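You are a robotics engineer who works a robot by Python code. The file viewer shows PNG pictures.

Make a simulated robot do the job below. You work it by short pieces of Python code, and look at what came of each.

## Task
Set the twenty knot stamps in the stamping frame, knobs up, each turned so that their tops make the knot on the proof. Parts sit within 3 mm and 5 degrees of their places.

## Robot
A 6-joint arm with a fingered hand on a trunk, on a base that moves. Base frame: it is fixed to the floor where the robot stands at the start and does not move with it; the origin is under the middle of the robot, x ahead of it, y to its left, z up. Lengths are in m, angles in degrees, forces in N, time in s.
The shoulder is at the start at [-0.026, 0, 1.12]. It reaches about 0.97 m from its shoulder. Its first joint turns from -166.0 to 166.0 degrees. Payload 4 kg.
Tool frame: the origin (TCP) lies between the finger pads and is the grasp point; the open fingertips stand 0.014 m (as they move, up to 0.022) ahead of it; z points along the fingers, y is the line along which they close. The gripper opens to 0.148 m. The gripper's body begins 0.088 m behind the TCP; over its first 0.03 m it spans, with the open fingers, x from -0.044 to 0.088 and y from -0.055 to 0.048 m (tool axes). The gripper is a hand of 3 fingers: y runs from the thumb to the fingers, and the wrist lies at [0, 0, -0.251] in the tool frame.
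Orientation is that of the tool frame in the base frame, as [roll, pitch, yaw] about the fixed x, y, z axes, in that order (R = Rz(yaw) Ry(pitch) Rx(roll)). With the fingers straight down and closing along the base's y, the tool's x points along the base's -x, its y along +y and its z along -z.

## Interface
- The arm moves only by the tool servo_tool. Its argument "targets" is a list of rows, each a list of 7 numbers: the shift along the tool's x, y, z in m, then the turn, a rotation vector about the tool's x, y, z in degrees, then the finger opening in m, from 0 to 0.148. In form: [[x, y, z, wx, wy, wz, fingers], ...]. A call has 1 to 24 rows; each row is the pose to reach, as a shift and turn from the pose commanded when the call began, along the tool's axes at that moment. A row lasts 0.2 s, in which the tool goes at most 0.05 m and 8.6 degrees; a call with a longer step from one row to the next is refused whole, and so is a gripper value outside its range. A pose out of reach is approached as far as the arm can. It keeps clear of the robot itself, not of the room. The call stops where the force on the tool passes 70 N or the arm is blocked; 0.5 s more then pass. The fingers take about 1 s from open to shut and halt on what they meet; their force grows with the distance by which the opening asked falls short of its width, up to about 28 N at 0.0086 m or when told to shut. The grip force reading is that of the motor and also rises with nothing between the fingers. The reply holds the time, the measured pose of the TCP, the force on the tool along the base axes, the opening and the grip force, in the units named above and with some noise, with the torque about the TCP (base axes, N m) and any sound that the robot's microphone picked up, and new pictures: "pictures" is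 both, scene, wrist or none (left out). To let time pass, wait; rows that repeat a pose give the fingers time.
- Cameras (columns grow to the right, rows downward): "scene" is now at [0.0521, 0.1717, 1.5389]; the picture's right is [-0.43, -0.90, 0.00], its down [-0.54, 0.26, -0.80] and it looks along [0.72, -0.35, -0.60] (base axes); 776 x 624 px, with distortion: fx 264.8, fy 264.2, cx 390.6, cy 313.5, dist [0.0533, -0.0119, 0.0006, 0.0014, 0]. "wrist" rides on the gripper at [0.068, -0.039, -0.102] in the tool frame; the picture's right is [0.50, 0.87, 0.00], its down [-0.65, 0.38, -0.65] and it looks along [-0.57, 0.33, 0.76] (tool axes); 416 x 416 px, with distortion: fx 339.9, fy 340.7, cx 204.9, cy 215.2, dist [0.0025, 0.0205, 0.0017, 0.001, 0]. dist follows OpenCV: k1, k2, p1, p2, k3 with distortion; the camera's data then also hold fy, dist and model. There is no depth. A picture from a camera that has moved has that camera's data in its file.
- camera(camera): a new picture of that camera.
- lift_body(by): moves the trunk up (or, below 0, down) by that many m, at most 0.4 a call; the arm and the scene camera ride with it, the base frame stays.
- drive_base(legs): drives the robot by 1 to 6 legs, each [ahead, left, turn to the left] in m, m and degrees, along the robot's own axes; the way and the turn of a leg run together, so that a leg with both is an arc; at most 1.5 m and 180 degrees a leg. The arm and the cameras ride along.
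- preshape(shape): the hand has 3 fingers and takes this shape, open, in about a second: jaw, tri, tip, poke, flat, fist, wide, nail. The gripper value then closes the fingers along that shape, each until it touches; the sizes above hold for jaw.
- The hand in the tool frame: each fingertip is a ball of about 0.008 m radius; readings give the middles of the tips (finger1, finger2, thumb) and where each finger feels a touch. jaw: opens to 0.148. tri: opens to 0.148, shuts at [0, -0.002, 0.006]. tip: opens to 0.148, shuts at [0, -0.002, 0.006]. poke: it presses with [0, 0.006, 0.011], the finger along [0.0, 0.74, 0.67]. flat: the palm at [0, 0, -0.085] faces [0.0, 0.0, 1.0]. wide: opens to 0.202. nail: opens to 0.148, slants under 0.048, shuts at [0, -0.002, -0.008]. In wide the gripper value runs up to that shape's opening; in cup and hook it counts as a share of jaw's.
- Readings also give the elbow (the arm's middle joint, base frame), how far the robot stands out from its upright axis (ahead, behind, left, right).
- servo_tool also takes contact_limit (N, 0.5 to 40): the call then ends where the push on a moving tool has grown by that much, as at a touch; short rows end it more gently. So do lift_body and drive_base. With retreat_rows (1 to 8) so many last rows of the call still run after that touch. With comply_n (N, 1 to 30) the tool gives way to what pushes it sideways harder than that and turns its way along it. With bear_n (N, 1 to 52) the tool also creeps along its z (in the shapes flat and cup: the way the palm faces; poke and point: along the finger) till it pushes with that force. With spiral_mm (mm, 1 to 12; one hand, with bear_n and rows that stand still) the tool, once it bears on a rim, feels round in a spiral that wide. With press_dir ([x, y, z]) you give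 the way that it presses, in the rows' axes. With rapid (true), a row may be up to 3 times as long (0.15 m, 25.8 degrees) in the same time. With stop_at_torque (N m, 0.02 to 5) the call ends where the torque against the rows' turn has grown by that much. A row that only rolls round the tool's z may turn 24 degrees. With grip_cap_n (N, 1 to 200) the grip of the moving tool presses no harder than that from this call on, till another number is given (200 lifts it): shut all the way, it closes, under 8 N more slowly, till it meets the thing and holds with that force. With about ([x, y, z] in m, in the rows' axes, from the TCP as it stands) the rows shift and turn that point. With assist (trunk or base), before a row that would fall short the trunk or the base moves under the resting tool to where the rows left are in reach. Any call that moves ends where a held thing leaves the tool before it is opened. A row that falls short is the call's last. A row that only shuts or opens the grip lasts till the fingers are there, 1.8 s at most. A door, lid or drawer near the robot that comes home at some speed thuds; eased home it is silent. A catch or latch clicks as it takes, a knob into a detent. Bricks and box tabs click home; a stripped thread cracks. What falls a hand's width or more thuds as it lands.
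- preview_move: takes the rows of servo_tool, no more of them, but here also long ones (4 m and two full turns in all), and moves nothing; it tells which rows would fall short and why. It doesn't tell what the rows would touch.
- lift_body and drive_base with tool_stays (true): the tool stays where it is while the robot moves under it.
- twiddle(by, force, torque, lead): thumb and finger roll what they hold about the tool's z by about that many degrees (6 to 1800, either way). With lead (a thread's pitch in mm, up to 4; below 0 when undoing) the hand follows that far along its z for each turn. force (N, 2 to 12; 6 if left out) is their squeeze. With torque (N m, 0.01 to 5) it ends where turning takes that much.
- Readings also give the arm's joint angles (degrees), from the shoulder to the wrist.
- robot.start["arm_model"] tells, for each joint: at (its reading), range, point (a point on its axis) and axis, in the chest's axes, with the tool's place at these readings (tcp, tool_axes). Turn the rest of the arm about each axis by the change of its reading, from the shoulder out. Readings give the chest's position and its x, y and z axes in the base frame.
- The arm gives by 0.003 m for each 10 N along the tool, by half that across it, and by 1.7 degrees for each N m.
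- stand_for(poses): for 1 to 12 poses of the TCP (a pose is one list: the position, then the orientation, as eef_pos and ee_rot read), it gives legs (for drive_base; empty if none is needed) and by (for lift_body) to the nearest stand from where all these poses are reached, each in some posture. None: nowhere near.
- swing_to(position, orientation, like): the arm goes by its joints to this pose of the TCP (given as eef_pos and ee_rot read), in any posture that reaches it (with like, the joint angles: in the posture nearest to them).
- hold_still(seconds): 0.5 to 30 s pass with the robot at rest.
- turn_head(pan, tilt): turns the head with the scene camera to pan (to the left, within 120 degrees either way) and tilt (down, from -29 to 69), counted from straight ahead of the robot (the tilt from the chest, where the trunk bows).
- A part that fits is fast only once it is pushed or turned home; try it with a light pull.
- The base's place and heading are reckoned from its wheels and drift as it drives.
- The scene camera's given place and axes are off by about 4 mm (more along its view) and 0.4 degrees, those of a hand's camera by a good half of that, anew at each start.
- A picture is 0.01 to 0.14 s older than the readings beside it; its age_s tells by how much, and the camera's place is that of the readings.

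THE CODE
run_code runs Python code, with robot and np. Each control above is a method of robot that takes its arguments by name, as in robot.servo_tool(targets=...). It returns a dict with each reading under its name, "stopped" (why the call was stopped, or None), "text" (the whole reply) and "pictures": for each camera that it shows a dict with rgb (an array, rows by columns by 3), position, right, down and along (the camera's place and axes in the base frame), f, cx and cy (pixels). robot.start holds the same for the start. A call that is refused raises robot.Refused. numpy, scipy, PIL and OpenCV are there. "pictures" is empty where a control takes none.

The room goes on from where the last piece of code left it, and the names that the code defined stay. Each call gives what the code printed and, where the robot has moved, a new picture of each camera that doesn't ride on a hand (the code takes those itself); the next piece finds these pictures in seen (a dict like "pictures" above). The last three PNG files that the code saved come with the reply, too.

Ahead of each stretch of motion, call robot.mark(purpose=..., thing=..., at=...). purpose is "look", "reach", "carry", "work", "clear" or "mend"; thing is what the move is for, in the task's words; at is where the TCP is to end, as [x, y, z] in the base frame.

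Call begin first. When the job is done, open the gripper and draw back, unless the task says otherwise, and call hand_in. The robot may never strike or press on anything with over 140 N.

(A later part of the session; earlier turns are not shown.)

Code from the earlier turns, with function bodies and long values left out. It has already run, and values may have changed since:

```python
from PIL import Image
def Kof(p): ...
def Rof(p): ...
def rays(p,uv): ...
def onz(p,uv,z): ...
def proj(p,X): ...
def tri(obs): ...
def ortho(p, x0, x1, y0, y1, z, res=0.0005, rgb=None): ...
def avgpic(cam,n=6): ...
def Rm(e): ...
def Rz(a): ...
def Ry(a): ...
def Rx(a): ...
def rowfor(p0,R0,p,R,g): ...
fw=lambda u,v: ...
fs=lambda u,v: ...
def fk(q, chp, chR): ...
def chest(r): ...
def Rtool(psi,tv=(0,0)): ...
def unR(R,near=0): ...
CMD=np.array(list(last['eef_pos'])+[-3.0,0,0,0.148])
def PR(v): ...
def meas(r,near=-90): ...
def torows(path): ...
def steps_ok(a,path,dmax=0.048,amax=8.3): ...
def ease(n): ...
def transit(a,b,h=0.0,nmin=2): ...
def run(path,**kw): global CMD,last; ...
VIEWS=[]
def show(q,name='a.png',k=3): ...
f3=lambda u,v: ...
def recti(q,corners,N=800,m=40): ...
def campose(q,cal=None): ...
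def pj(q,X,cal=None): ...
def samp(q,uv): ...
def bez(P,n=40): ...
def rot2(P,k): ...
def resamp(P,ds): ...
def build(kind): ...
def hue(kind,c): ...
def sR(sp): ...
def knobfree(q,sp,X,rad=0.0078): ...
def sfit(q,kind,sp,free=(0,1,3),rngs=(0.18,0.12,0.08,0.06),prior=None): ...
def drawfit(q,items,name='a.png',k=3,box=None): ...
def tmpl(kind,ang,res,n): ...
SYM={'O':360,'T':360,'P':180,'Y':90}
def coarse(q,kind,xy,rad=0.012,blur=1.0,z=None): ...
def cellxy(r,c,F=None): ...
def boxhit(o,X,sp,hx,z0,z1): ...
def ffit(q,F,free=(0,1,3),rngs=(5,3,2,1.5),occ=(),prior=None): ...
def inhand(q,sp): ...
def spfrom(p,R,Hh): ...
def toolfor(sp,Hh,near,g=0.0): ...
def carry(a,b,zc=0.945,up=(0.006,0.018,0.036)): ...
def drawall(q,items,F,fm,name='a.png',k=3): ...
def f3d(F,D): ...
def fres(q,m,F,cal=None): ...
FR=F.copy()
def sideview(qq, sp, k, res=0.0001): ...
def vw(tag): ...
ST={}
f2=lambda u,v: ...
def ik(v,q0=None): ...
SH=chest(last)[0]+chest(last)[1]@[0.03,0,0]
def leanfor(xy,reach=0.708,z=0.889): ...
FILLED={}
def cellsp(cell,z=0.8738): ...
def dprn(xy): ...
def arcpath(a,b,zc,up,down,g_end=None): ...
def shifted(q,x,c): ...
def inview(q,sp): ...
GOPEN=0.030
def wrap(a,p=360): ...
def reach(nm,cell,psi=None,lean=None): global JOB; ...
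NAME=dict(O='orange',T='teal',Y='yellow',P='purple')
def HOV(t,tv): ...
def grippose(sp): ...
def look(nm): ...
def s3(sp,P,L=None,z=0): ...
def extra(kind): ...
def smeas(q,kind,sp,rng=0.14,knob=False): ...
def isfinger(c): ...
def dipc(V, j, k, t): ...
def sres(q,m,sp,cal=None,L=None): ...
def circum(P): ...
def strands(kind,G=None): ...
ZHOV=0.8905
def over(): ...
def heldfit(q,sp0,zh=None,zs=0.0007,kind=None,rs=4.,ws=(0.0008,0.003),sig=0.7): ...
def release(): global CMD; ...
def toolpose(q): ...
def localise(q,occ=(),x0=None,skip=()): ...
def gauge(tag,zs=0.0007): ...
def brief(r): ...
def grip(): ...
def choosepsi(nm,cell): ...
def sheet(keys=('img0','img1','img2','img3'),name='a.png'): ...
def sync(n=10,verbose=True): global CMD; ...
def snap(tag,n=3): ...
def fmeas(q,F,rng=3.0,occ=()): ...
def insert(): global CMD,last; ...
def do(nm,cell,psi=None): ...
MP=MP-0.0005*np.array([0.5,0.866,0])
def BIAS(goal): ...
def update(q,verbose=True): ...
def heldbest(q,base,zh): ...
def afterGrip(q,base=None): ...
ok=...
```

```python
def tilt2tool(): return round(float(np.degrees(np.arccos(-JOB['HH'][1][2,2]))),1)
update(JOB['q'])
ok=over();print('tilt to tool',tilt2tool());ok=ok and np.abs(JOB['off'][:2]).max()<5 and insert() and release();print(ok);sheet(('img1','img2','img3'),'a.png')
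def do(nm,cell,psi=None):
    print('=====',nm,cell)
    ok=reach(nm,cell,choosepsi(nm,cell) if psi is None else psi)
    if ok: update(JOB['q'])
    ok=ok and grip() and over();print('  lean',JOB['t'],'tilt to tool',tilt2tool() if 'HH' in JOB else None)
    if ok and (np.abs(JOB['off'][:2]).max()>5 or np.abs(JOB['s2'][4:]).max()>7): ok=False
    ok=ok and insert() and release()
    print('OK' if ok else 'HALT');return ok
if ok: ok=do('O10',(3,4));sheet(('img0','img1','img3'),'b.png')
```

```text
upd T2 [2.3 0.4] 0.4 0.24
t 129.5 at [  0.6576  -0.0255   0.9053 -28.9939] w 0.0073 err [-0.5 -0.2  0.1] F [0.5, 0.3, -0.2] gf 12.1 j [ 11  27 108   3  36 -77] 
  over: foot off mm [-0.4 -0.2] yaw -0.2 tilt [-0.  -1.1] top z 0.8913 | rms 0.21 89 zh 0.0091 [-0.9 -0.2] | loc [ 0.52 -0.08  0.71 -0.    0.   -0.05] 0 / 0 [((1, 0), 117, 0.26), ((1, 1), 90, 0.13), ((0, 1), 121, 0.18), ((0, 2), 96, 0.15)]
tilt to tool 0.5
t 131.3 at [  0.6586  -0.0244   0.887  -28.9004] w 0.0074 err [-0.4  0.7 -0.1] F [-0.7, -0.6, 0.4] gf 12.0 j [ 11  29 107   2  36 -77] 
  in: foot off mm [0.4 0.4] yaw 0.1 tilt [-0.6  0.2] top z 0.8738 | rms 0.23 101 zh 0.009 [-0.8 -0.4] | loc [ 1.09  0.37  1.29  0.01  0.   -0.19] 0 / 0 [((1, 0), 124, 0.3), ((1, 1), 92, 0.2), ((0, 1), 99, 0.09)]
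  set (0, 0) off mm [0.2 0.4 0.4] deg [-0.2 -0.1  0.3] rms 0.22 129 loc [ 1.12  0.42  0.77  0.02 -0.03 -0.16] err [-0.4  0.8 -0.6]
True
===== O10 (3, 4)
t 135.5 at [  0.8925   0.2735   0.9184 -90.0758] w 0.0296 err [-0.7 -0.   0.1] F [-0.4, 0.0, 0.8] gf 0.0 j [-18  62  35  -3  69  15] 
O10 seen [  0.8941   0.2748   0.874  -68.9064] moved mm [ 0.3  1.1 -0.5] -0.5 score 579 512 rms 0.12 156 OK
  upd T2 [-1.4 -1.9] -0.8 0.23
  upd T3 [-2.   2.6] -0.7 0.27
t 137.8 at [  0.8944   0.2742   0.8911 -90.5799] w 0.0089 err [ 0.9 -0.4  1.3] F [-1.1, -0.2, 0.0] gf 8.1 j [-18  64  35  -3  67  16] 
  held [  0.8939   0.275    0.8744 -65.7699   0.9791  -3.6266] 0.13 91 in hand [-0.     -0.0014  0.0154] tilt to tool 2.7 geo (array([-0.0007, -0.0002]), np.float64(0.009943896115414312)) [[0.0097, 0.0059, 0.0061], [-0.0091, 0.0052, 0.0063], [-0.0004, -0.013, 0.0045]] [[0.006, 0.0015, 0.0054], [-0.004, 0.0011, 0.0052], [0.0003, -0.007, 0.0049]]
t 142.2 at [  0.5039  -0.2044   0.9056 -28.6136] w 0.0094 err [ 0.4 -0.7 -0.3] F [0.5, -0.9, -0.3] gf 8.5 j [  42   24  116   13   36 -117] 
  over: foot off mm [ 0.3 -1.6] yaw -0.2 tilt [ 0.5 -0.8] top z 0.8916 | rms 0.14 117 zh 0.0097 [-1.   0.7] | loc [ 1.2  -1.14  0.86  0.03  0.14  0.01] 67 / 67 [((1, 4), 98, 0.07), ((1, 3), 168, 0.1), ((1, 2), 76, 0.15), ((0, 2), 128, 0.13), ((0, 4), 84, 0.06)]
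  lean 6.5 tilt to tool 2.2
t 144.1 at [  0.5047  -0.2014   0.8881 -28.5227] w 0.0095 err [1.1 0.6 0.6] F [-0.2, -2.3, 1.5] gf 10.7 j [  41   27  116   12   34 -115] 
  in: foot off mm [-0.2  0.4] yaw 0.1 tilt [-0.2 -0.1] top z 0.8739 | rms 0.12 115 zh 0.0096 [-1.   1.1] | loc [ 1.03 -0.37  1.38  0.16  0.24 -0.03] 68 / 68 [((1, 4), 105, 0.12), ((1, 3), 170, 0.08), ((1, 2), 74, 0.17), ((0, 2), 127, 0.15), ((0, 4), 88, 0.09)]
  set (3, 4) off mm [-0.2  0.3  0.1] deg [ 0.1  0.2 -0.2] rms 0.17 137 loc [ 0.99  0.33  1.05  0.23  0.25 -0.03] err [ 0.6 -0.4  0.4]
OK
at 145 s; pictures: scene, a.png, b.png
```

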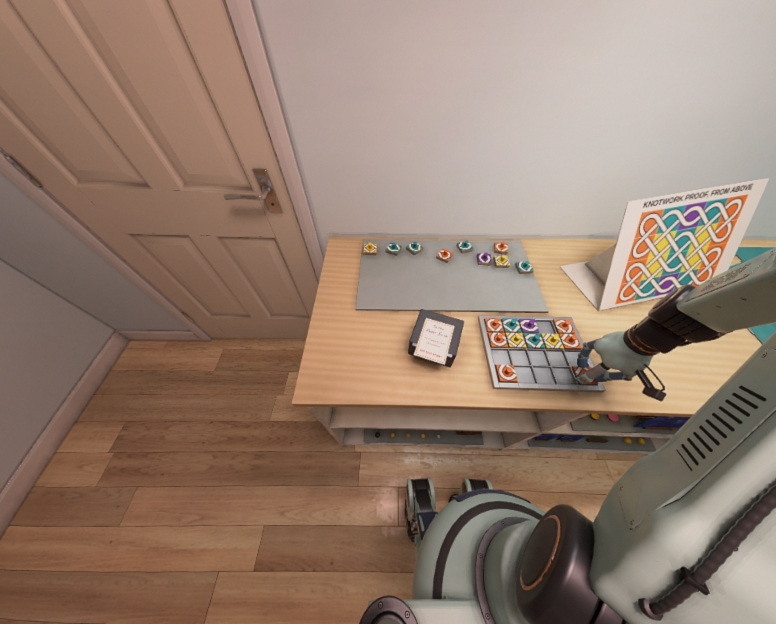

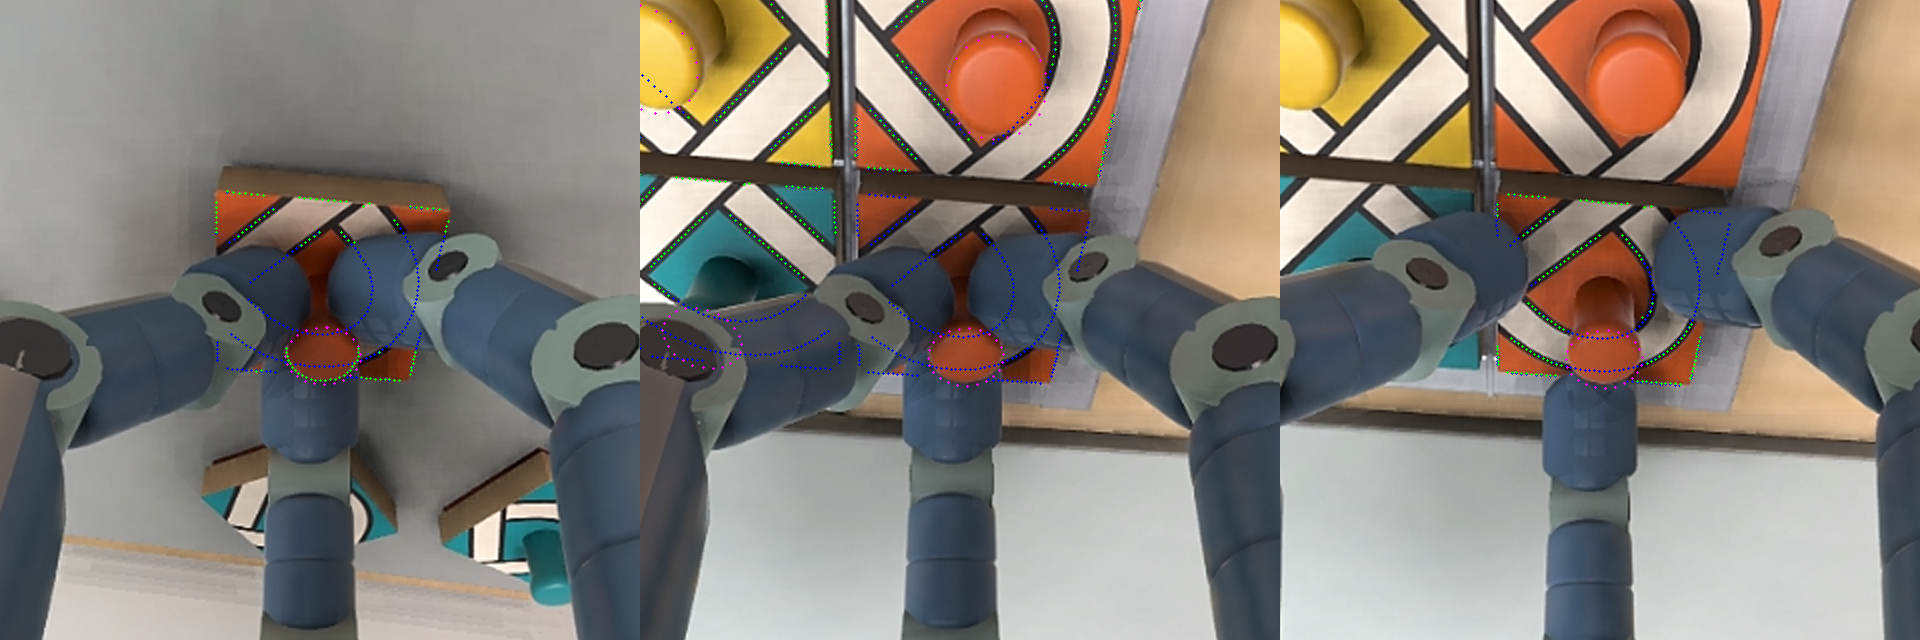

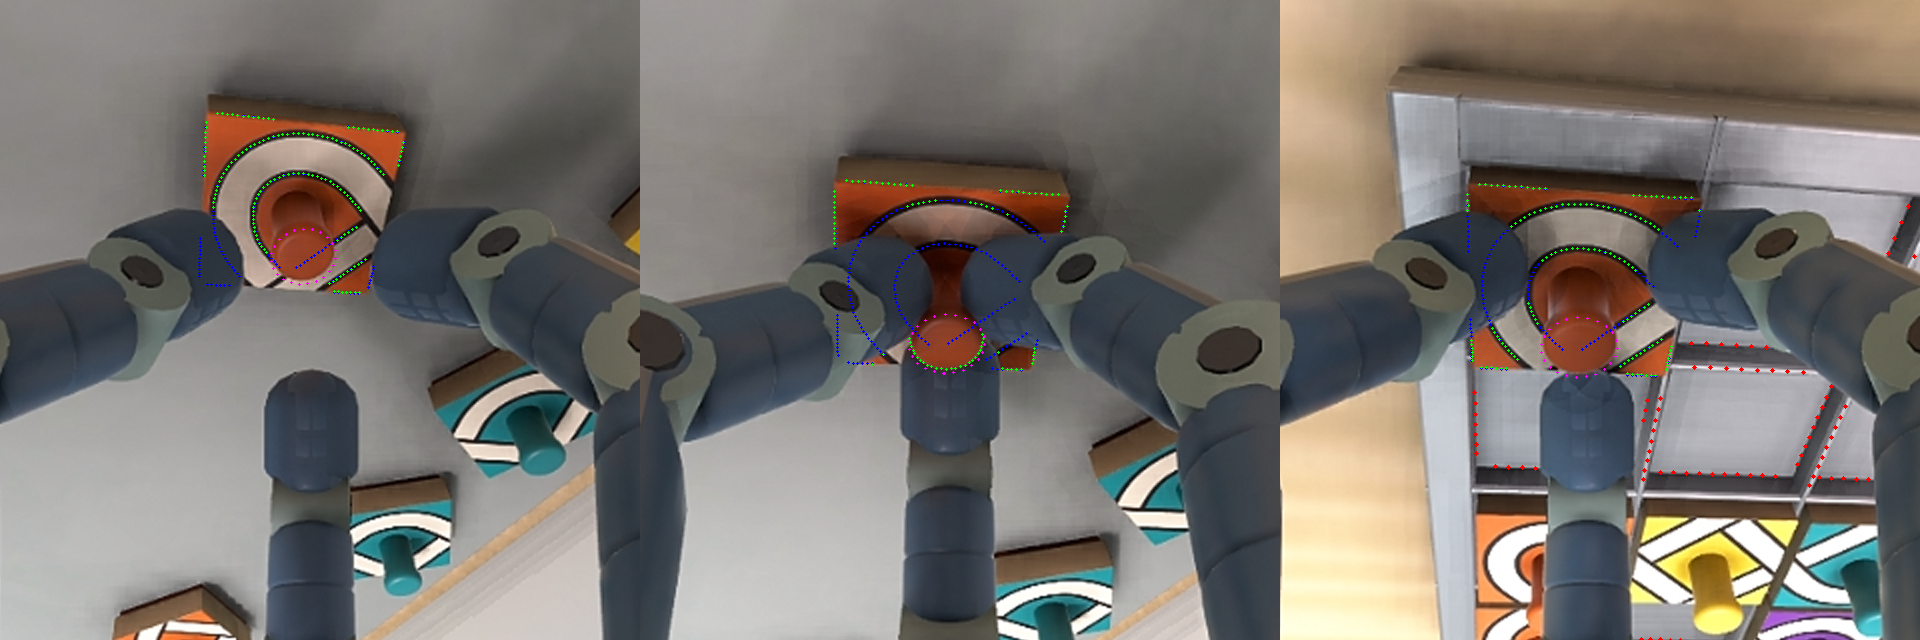

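```python
_lf=leanfor
def leanfor(xy,reach=0.712,z=0.891): return _lf(xy,reach,z)
ok=do('T9',(0,3));sheet(('img0','img1','img3'),'a.png')
if ok: ok=do('Y8',(2,3));sheet(('img0','img1','img3'),'b.png')
```

```text
===== T9 (0, 3)
t 148.2 at [  0.8806  -0.1847   0.9204 -21.4825] w 0.0308 err [ 0.5 -1.6  1.7] F [0.1, -0.3, 0.7] gf 0.0 j [ 19  63  34   3  66 -91] 
T9 seen [  0.8813  -0.1829   0.874  -88.5581] moved mm [ 0.3  0.5 -0.5] 0.9 score 607 522 rms 0.21 141 OK
  upd O5 [-3.2 -1.5] -0.1 0.24
t 150.8 at [  0.881   -0.1838   0.8896 -21.4823] w 0.0116 err [ 0.6 -1.2 -0.6] F [-0.9, 0.2, 1.0] gf 12.1 j [ 19  65  34   3  64 -91] 
  held [  0.8812  -0.1832   0.8751 -88.9309  -0.7433  -5.6999] 0.28 90 in hand [ 0.0016 -0.0003  0.015 ] tilt to tool 4.6 geo (array([ 0.0001, -0.0003]), np.float64(0.009617868164386832)) [[0.01, 0.0059, 0.0051], [-0.009, 0.0055, 0.0048], [0.0007, -0.0122, 0.0046]] [[0.0068, 0.0023, 0.0048], [-0.0042, 0.0015, 0.0032], [0.0012, -0.0073, 0.0039]]
t 154.9 at [   0.6512   -0.1679    0.9053 -116.2616] w 0.011 err [ 0.8 -1.  -0.3] F [0.3, -0.3, 0.1] gf 11.8 j [24 34 94 -2 46  1] 
  over: foot off mm [-0.6 -1. ] yaw 3.3 tilt [-2.5  3.3] top z 0.8912 | rms 0.24 103 zh 0.0096 [-1.1 -0.2] | loc [2.36 0.03 0.71 0.03 0.2  0.06] 13 / 13 [((1, 4), 32, 0.18), ((1, 3), 123, 0.1), ((1, 2), 84, 0.15), ((0, 2), 116, 0.2), ((0, 4), 46, 0.16)]
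  lean 10.0 tilt to tool 0.9
t 156.8 at [   0.6511   -0.1674    0.8873 -119.5986] w 0.0109 err [ 1.6 -0.3 -0.3] F [-0.3, 0.1, 0.1] gf 11.9 j [26 35 96  4 41 -2] 
  in: foot off mm [ 0.  -0.2] yaw -0.4 tilt [-0.1 -0.1] top z 0.8734 | rms 0.26 98 zh 0.0097 [-1.5 -0.2] | loc [2.3  0.33 1.05 0.19 0.03 0.  ] 0 / 0 [((1, 4), 58, 0.11), ((1, 3), 98, 0.13), ((1, 2), 89, 0.12), ((0, 2), 129, 0.18), ((0, 4), 121, 0.1)]
  set (0, 3) off mm [-0.1  0.1 -0.4] deg [-0.6 -0.3  0.3] rms 0.2 133 loc [ 2.31  0.72  1.1   0.27  0.31 -0.  ] err [1.5 0.1 0. ]
OK
===== Y8 (2, 3)
t 160.8 at [   0.9137   -0.1155    0.9196 -115.798 ] w 0.0271 err [-0.1  0.6  0.8] F [-0.1, 0.7, -0.9] gf 0.1 j [13 63 32  2 65 10] 
Y8 seen [ 0.9122 -0.1183  0.8737 -3.515 ] moved mm [-2.7 -1.9 -0.8] 0.3 score 608 326 rms 0.13 120 OK
  upd P7 [-0.8  1. ] 0.3 0.15
t 163.1 at [   0.9095   -0.1183    0.8892 -115.8067] w 0.0081 err [-1.6 -0.3 -0.8] F [-1.2, -0.3, 1.3] gf 8.8 j [13 64 36  2 61  9] 
  held [ 0.9136 -0.1181  0.8751 -3.1312 -0.1378 -2.5181] 0.17 96 in hand [ 0.0004 -0.0008  0.0151] tilt to tool 9.6 geo (array([-0.0006,  0.0001]), np.float64(0.009573354605767725)) [[0.0114, 0.0059, 0.0059], [-0.0096, 0.0047, 0.006], [0.0004, -0.0112, 0.0051]] [[0.0051, 0.0043, 0.0038], [-0.0048, 0.0028, 0.0046], [0.0001, -0.0059, 0.0075]]
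t 166.5 at [   0.5532   -0.1598    0.9053 -116.6924] w 0.009 err [ 0.7 -0.3 -0.2] F [-0.6, 0.9, -0.7] gf 9.0 j [ 33  21 123  19  22 -26] 
  over: foot off mm [ 3.  -1.4] yaw -4.7 tilt [-2.3 -3.8] top z 0.8922 | rms 0.2 97 zh 0.0093 [-1.1 -0.2] | loc [ 3.12 -0.05  1.31  0.14 -0.03 -0.03] 84 / 84 [((1, 4), 73, 0.06), ((1, 3), 82, 0.26), ((1, 2), 114, 0.16), ((0, 2), 45, 0.07), ((0, 4), 19, 0.13), ((3, 4), 31, 0.12), ((0, 3), 108, 0.13)]
  lean 12.0 tilt to tool 5.3
t 168.3 at [   0.5512   -0.1594    0.8878 -111.8727] w 0.0088 err [ 0.1 -0.1  1.1] F [0.0, -0.1, 2.5] gf 8.3 j [ 33  25 119  17  26 -29] 
  in: foot off mm [-0.6  0.7] yaw 0.1 tilt [-0.1  0.5] top z 0.874 | rms 0.18 97 zh 0.009 [-1.   0.5] | loc [ 2.51  0.63  1.87  0.28 -0.07  0.09] 57 / 58 [((1, 4), 157, 0.1), ((1, 3), 80, 0.17), ((1, 2), 124, 0.18), ((0, 4), 33, 0.14), ((3, 4), 46, 0.12), ((0, 3), 43, 0.16)]
  set (2, 3) off mm [-0.6  0.8  0.5] deg [-0.2  0.4  0.2] rms 0.17 123 loc [ 2.21  0.83  1.47  0.32 -0.1   0.15] err [-0.2  0.1  0.6]
OK
at 170 s; pictures: scene, a.png, b.png
```

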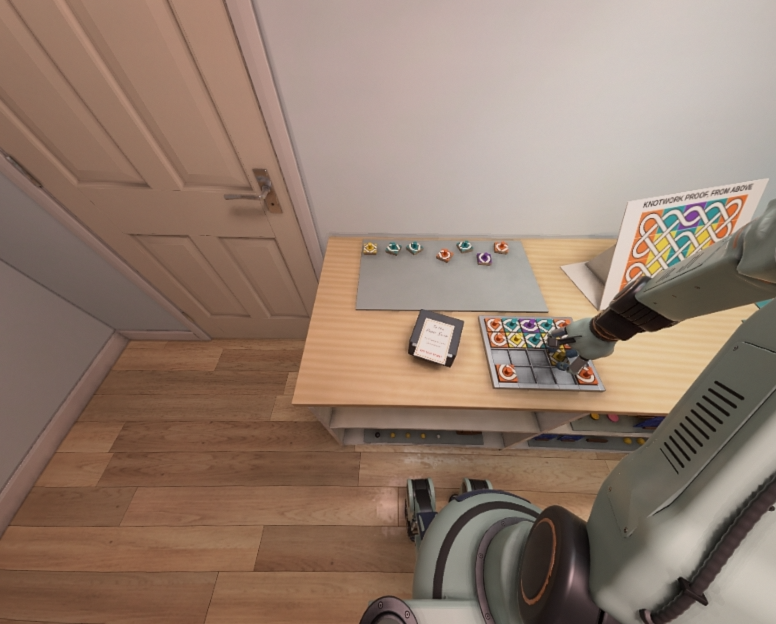

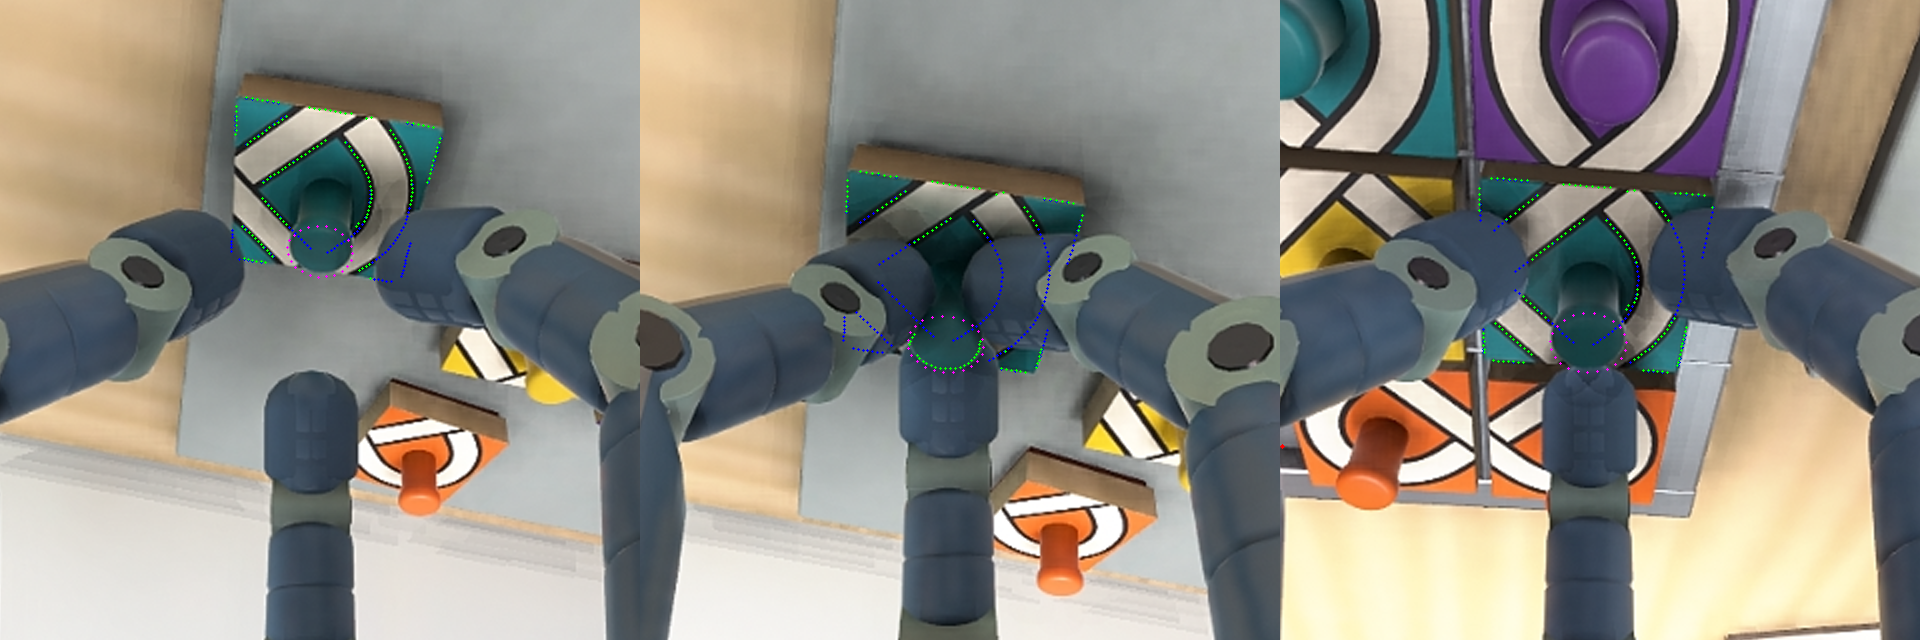

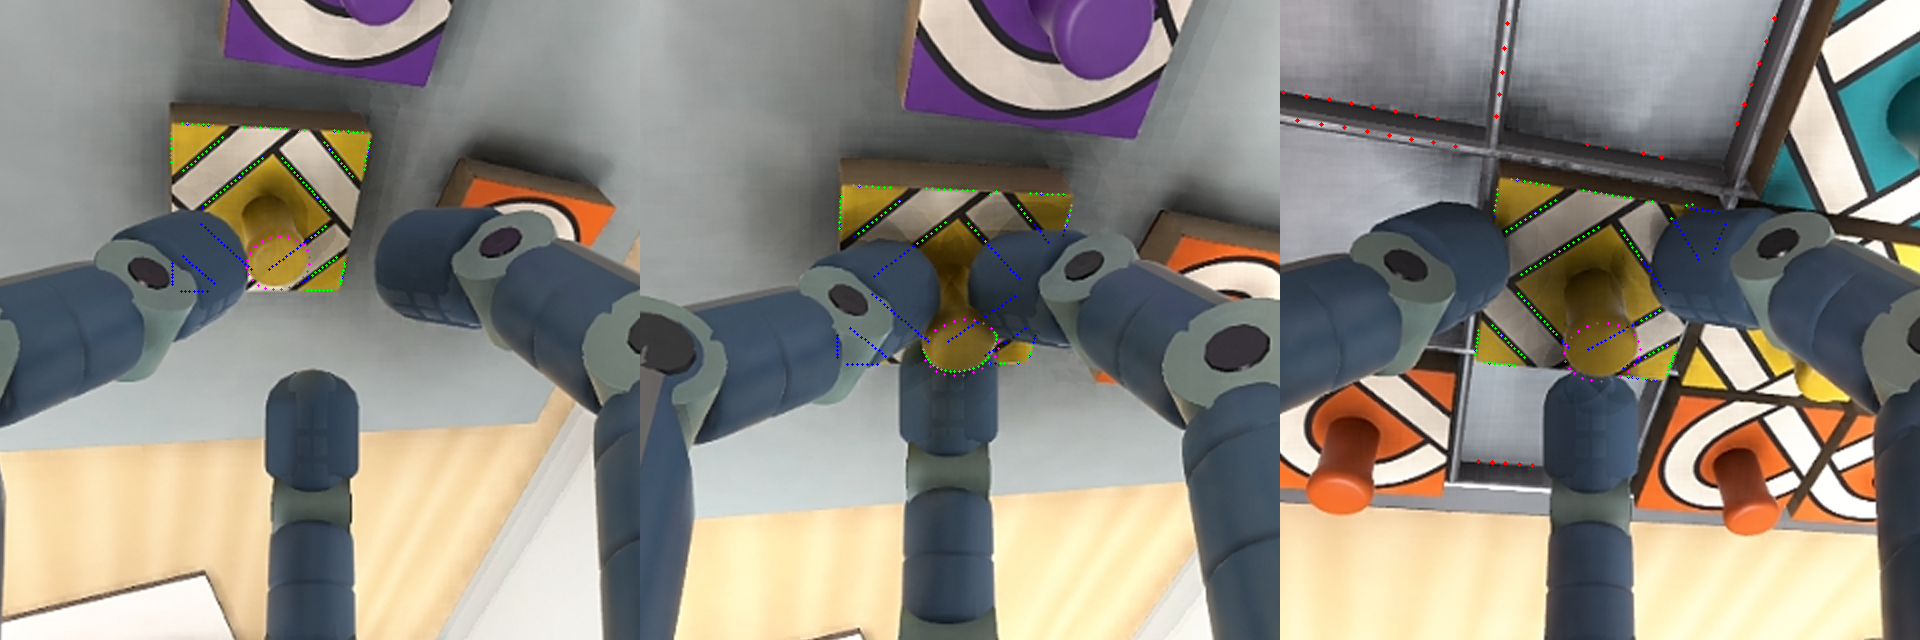

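```python
def BIAS(goal): return np.array([-0.0019,-0.0001])
def grip2():
    """leaning grip: come down, shut, lift clear, then measure the stamp in the hand"""
    sp=JOB['sp'];g=grippose(sp);a=CMD.copy();path=[];go=JOB.get('open',GOPEN)
    for uz,ux in [(0.3,0.7),(0.68,1),(0.92,1),(1,1)]:
        v=a+(g-a)*ux;v[2]=a[2]+(g[2]-a[2])*uz;v[6]=go;path.append(v)
    c=g.copy();c[6]=0;path+=[c,c]
    robot.mark(purpose="reach",thing=NAME[JOB['kind']]+" knot stamp",at=[float(x) for x in g[:3]])
    r=run(path,grip_cap_n=12);brief(r)
    if r['gripper_force']<7 and not r['stopped']: r=run([c]);brief(r)
    q=snap('grip'+JOB['nm']);ok=afterGrip(q);JOB['imgG']=JOB['img1']
    return ok and r['gripper_force']>5 and 0.004<r['grip_width']<0.016 and not r['stopped']
def lift():
    cell=JOB['cell'];robot.mark(purpose="carry",thing=NAME[JOB['kind']]+" knot stamp",at=[float(x) for x in cellxy(*cell)]+[0.889])
    a=CMD.copy();back=np.r_[(SH[:2]-a[:2])/np.linalg.norm(SH[:2]-a[:2]),0,0,0,0,0]
    r=run([a+[0,0,u,0,0,0,0]+back*b for u,b in ((0.004,0),(0.013,0),(0.028,0.002),(0.04,0.006))]);brief(r)
    q=snap('lift'+JOB['nm']);return afterGrip(q,spfrom(*toolpose(q),JOB['HH'])) and r['gripper_force']>5
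def over(dz=0.0):
    cell=JOB['cell'];k=JOB['kind'];p,R=PR(CMD);cur=spfrom(p,R,JOB['HH'])
    tgt=cellsp(cell,ZHOV+dz);th=wrap(tgt[3]-cur[3],SYM[k])
    if JOB.get('th') is not None: th=JOB['th']+wrap(th-JOB['th'],SYM[k])
    tgt[3]=cur[3]+th;JOB['yaw']=tgt[3]
    goal=toolfor(tgt,JOB['HH'],CMD[3]+th);goal[:2]+=BIAS(goal)
    if CMD[2]<0.9: path=arcpath(CMD,goal,0.945,(0.005,0.017,0.034),(0.026,0.009,0))
    else: path=arcpath(CMD,goal,0.95,(0.0,),(0.026,0.009,0))[1:]
    JOB['path']=path
    if JOB['t']>0:
        t=robot.preview_move(targets=torows(path[:24]))['text'].split('\n')[0]
        if 'every row' not in t: print(t);return False
    robot.mark(purpose="carry",thing=NAME[k]+" knot stamp",at=[float(goal[0]),float(goal[1]),float(goal[2]-0.017-dz)])
    r=run(path);brief(r)
    return gauge('over')
def do2(nm,cell,psi,th=None):
    print('=====',nm,cell)
    ok=reach(nm,cell,psi);JOB['th']=th
    if ok: update(JOB['q'])
    ok=ok and grip2() and lift() and over(0.001);print('  lean',JOB['t'],'tilt to tool',tilt2tool() if 'HH' in JOB else None)
    if ok and (np.abs(JOB['off'][:2]).max()>5 or np.abs(JOB['s2'][4:]).max()>7): ok=False
    ok=ok and insert() and release()
    print('OK' if ok else 'HALT');return ok
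print(ST['P7']['sp'],ST['O6']['sp'])
ok=do2('P7',(3,2),-122,94);sheet(('imgG','img1','img3'),'a.png')
if ok: ok=do2('O6',(2,4),-55);sheet(('imgG','img1','img3'),'b.png')
```

```text
[  0.9271  -0.0629   0.8745 172.2412   0.       0.    ] [ 0.952   0.0698  0.8745 53.976   0.      0.    ]
===== P7 (3, 2)
t 172.6 at [   0.9265   -0.0644    0.9193 -122.0888] w 0.0298 err [ 0.5 -1.7  0.5] F [0.2, -0.3, 0.2] gf 0.0 j [ 9 63 32  1 65 20] 
P7 seen [  0.9272  -0.0616   0.8747 172.1475] moved mm [0.  1.3 0.2] -0.1 score 636 440 rms 0.15 143 OK
  upd T4 [-1.3  2.3] 0.4 0.17
  upd O5 [-0.2  0.4] -0.4 0.22
t 175.5 at [   0.9263   -0.062     0.8926 -121.9959] w 0.0109 err [ 0.3 -0.6  1.6] F [0.6, 0.2, -0.3] gf 8.8 j [ 9 64 34  1 62 20] 
  held [  0.9278  -0.0639   0.8753 169.514   -1.7361  -7.2435] 0.2 92 in hand [-0.0024 -0.0002  0.0158] tilt to tool 4.6 geo (array([-0.0004,  0.0002]), np.float64(0.010360652588911872)) [[0.0085, 0.0047, 0.0048], [-0.0112, 0.0058, 0.005], [0.0009, -0.0102, 0.0058]] [[0.0046, 0.0029, 0.0025], [-0.0073, 0.0036, 0.0033], [-0.0004, -0.0061, 0.0038]]
t 176.6 at [   0.9198   -0.0589    0.9308 -121.9959] w 0.0109 err [-0.4  1.2 -0.2] F [-0.3, -0.7, 0.0] gf 8.3 j [ 9 59 38  1 63 20] 
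  held [  0.9219  -0.0627   0.9153 169.1614  -2.0589  -8.4061] 0.2 80 in hand [-0.0024 -0.0003  0.0158] tilt to tool 3.4 geo (array([-0.0003, -0.0005]), np.float64(0.010340437115924642)) [[0.0085, 0.0047, 0.0048], [-0.0122, 0.0055, 0.0054], [-0.0001, -0.0117, 0.0045]] [[0.0043, 0.0032, 0.0024], [-0.0065, 0.0028, 0.0032], [-0.0009, -0.0056, 0.0038]]
t 180.3 at [  0.5077  -0.1097   0.9078 -25.5379] w 0.0109 err [ 0.3 -1.9  0.5] F [-0.3, -0.2, 0.4] gf 8.1 j [  31   18  126   14   31 -110] 
  over: foot off mm [-1.  -0.4] yaw -0.3 tilt [ 0.4 -0.6] top z 0.8921 | rms 0.19 101 zh 0.0101 [-1.  -0.4] | loc [ 0.63 -0.76  0.4   0.1   0.13 -0.28] 50 / 51 [((1, 3), 132, 0.06), ((3, 0), 72, 0.18), ((1, 0), 94, 0.19), ((1, 1), 134, 0.08), ((1, 2), 89, 0.14), ((0, 1), 73, 0.14), ((0, 2), 89, 0.11), ((0, 4), 10, 0.58), ((0, 0), 166, 0.17), ((3, 4), 50, 0.31), ((0, 3), 152, 0.17), ((2, 3), 25, 0.06)]
  lean 12.0 tilt to tool 3.2
t 182.1 at [  0.5088  -0.1081   0.889  -25.0371] w 0.0102 err [ 0.1 -0.9  0.6] F [-0.3, 0.6, -0.2] gf 7.8 j [  30   21  126   13   29 -110] 
  in: foot off mm [0.4 0.4] yaw 0.1 tilt [-0.3  0.1] top z 0.8739 | rms 0.14 107 zh 0.0101 [-0.9 -0.4] | loc [ 1.27 -0.43  1.11  0.01  0.06 -0.07] 56 / 56 [((1, 3), 98, 0.05), ((3, 0), 46, 0.11), ((1, 0), 88, 0.16), ((1, 1), 135, 0.08), ((1, 2), 90, 0.1), ((0, 1), 58, 0.11), ((0, 2), 86, 0.1), ((0, 0), 154, 0.18), ((0, 3), 131, 0.12), ((2, 3), 46, 0.15)]
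  set (3, 2) off mm [0.1 0.3 0.6] deg [-0.1 -0.2  0.3] rms 0.21 133 loc [ 1.49 -0.4   1.13 -0.01  0.03 -0.1 ] err [ 0.4 -0.9  0.6]
OK
===== O6 (2, 4)
t 186.5 at [  0.9505   0.0707   0.9213 -54.9045] w 0.0291 err [-0.2  0.8  2.3] F [0.3, -0.7, -0.8] gf 0.0 j [ -1  63  32   0  63 -37] 
O6 seen [ 0.9519  0.0678  0.8727 53.8112] moved mm [-0.1 -2.  -1.8] -0.2 score 591 578 rms 0.16 154 OK
t 189.1 at [  0.9512   0.0673   0.8911 -54.7946] w 0.0082 err [ 0.7 -0.6  2. ] F [0.8, -0.6, 1.3] gf 12.2 j [ -1  65  34   0  60 -37] 
  held [ 0.9526  0.0685  0.8746 51.1497 -2.3062 -2.6321] 0.21 61 in hand [ 0.0014 -0.0008  0.0146] tilt to tool 11.5 geo (array([0.0001, 0.0006]), np.float64(0.009178841027716746)) [[0.0111, 0.0054, 0.0055], [-0.0095, 0.0051, 0.006], [0.0005, -0.0096, 0.0046]] [[0.0056, 0.0042, 0.005], [-0.0057, 0.0031, 0.0045], [0.0007, -0.005, 0.0064]]
t 190.4 at [  0.944    0.068    0.9294 -54.7774] w 0.0086 err [-0.5 -0.1  0.3] F [0.9, 0.0, 0.5] gf 12.5 j [ -1  60  37   0  61 -37] 
  held [ 0.9469  0.0685  0.9145 52.2984 -2.8322 -5.9932] 0.22 56 in hand [ 0.0012 -0.0007  0.0147] tilt to tool 8.3 geo (array([0.0004, 0.0007]), np.float64(0.009287821171623082)) [[0.0111, 0.0054, 0.0055], [-0.0095, 0.0051, 0.006], [0.0005, -0.0096, 0.0046]] [[0.0059, 0.003, 0.0048], [-0.005, 0.0031, 0.004], [0.0008, -0.0054, 0.0042]]
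t 193.5 at [  0.5528  -0.2079   0.9056 -21.93  ] w 0.0086 err [ 2.1  0.8 -0.6] F [-0.1, -0.7, 0.3] gf 12.7 j [  41   28  109   22   40 -129] 
  over: foot off mm [ 0.8 -0.2] yaw 1.0 tilt [-0.1 -0.2] top z 0.8914 | rms 0.25 88 zh 0.0092 [0.2 0.5] | loc [ 2.37 -0.21 -0.16  0.22  0.33 -0.1 ] 28 / 28 [((1, 4), 34, 0.1), ((1, 3), 51, 0.06), ((1, 1), 28, 0.11), ((1, 2), 36, 0.06), ((0, 2), 127, 0.12), ((0, 4), 120, 0.14), ((3, 4), 97, 0.15), ((0, 3), 92, 0.12), ((2, 3), 78, 0.14)]
  lean 14.0 tilt to tool 8.3
t 195.2 at [  0.5505  -0.2085   0.8893 -22.5322] w 0.0087 err [0.5 0.1 1.3] F [0.0, -0.2, 0.1] gf 11.8 j [  41   30  109   23   38 -130] 
  in: foot off mm [-0.2 -0.5] yaw 0.2 tilt [-0.3 -0. ] top z 0.8738 | rms 0.17 78 zh 0.0092 [-0.   0.4] | loc [ 1.99 -0.65  0.41  0.05  0.09  0.09] 16 / 16 [((1, 4), 94, 0.07), ((1, 3), 130, 0.1), ((1, 2), 36, 0.2), ((0, 2), 108, 0.11), ((0, 4), 112, 0.13), ((3, 4), 132, 0.1), ((0, 3), 96, 0.12), ((2, 3), 80, 0.13)]
  set (2, 4) off mm [-0.8 -0.8  0.9] deg [-0.3  0.2  0.6] rms 0.21 99 loc [ 2.04 -0.54  1.18  0.05  0.08  0.08] err [ 0.8 -1.4  1.3]
OK
at 196 s; pictures: scene, a.png, b.png
```

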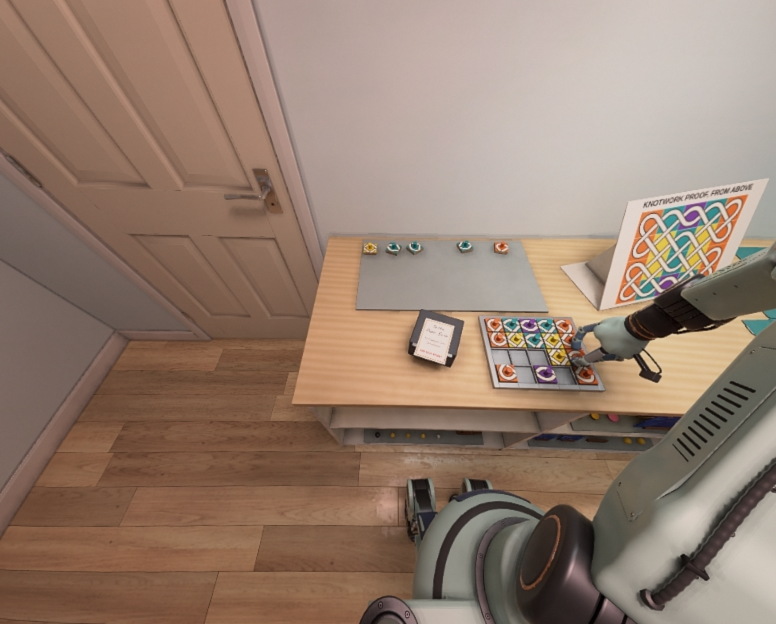

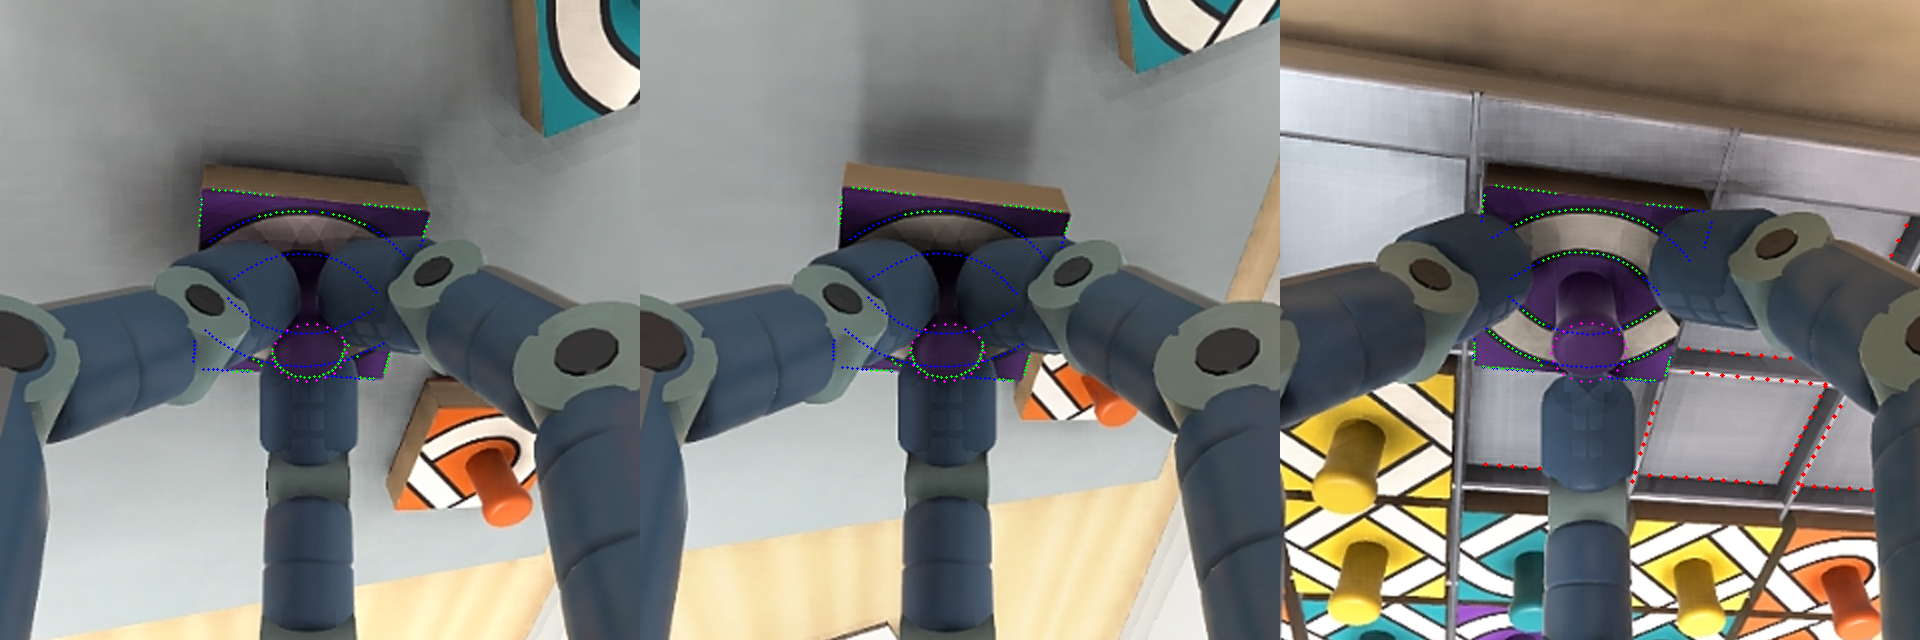

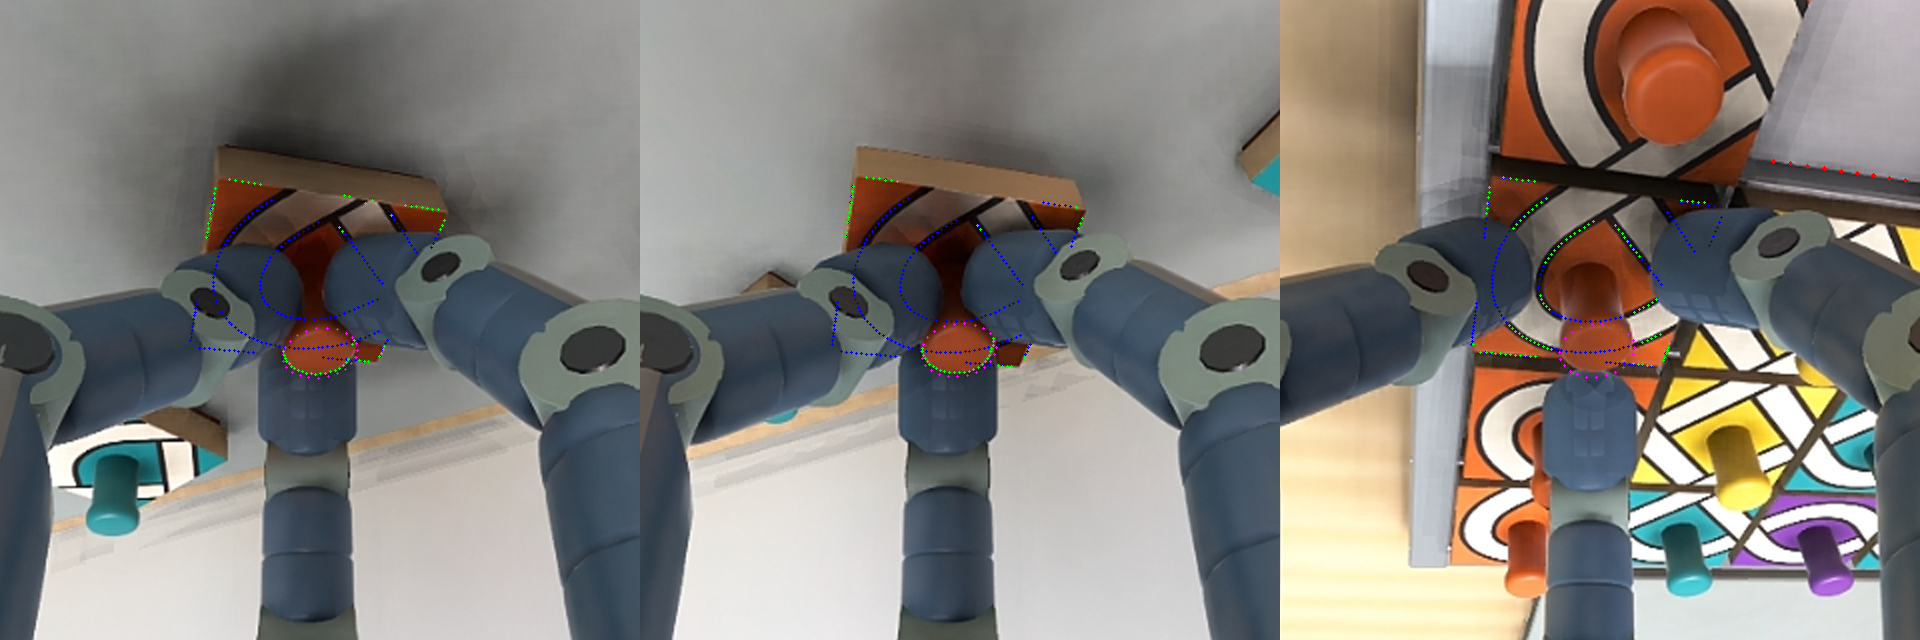

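```python
def leanfor(xy,reach=0.714,z=0.891): return _lf(xy,reach,z)
for nm in ('T4','O5','T3','T2','Y1'):
    sp=ST[nm]['sp'];print(nm,sp[:4],leanfor(sp)[0],np.degrees(np.arctan2(*(sp[:2]-SH[:2])[::-1])).round(1))
nm='T4';t,tv=leanfor(ST[nm]['sp']);J0=JOB;JOB=dict(t=t,tv=tv,psi=-30)
g=grippose(ST[nm]['sp']);h=g.copy();h[2]+=0.028;JOB=J0
for v in (g,h,g+[0.004,0,0,0,0,0,0]): print(robot.preview_move(targets=torows([v]))['text'])
ok=reach('T4',(2,2),-30);JOB['th']=None;print(ok,JOB['t']);Image.fromarray(JOB['img0']).save('a.png')
```

```text
T4 [ 0.9924 -0.009   0.8745 15.3757] 25.0 -7.2
O5 [  0.9797  -0.1346   0.8745 166.7613] 28.0 -15.9
T3 [  0.9951   0.1682   0.8745 -53.5611] 24.5 5.2
T2 [  0.9954   0.2431   0.8745 -27.3799] 27.5 10.4
Y1 [ 1.0028  0.3305  0.8745 84.    ] 34.5 16.1
every row is in reach
fingertips at the last pose, as now bent (base frame): [[0.983, 0.01, 0.881], [1.013, -0.009, 0.896], [0.983, -0.027, 0.884]]
every row is in reach
fingertips at the last pose, as now bent (base frame): [[0.983, 0.01, 0.909], [1.013, -0.009, 0.924], [0.983, -0.027, 0.912]]
every row is in reach
fingertips at the last pose, as now bent (base frame): [[0.987, 0.01, 0.881], [1.017, -0.009, 0.896], [0.987, -0.027, 0.884]]
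t 199.7 at [  0.9903  -0.0086   0.9202 -29.9271] w 0.0289 err [0.2 0.1 0.5] F [-0.4, 0.7, 0.0] gf 0.0 j [  4  64  34   1  50 -68] 
T4 seen [ 0.9936 -0.0096  0.8742 15.1929] moved mm [ 1.1 -0.6 -0.3] -0.2 score 586 510 rms 0.21 162 OK
True 25.0
at 200 s; pictures: scene, a.png
```

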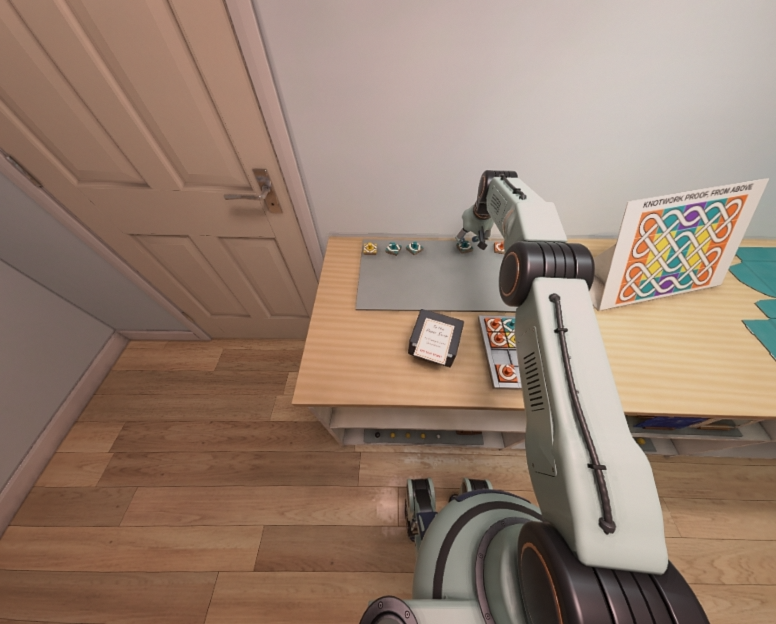

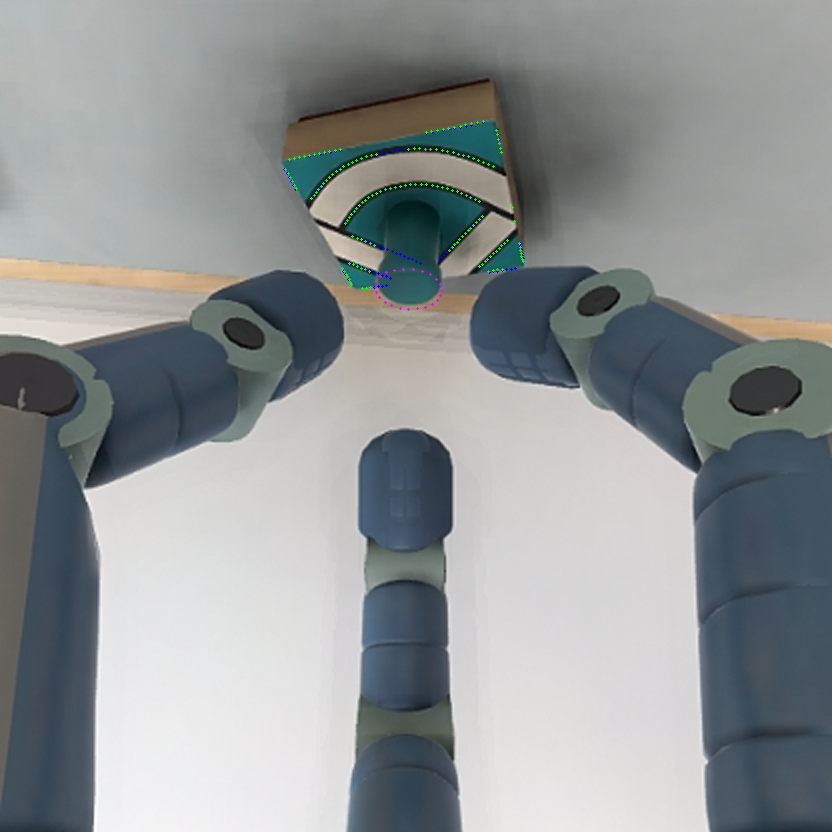

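```python
def grippose(sp):
    t=JOB['t'];R=Rtool(JOB['psi'],JOB['tv'])
    c=np.array([sp[0],sp[1],sp[2]+0.0097+0.0085*np.sin(np.radians(t))])
    return np.r_[c-R@[0,0,0.0055],JOB['psi'],JOB['tv'],GOPEN]
JOB['open']=0.024
ok=grip2();print(ok);Image.fromarray(JOB['img1']).save('a.png')
```

```text
t 202.0 at [  0.9916  -0.0085   0.8926 -29.9271] w 0.0096 err [0.3 0.8 0.1] F [-0.2, 0.1, -0.8] gf 11.4 j [  4  66  33   1  48 -68] 
  held [ 0.9945 -0.0089  0.8749 16.9069 -2.2545 -2.8919] 0.28 63 in hand [ 0.0045 -0.0011  0.0173] tilt to tool 21.9 geo (array([0.0002, 0.0008]), np.float64(0.012580404419641825)) [[0.0114, 0.0056, 0.0054], [-0.0109, 0.0066, 0.0046], [0.0007, -0.0094, 0.0054]] [[0.0065, 0.003, 0.0052], [-0.0055, 0.0045, 0.0036], [-0.0004, -0.0048, 0.0047]]
True
at 202 s; pictures: scene, a.png
```

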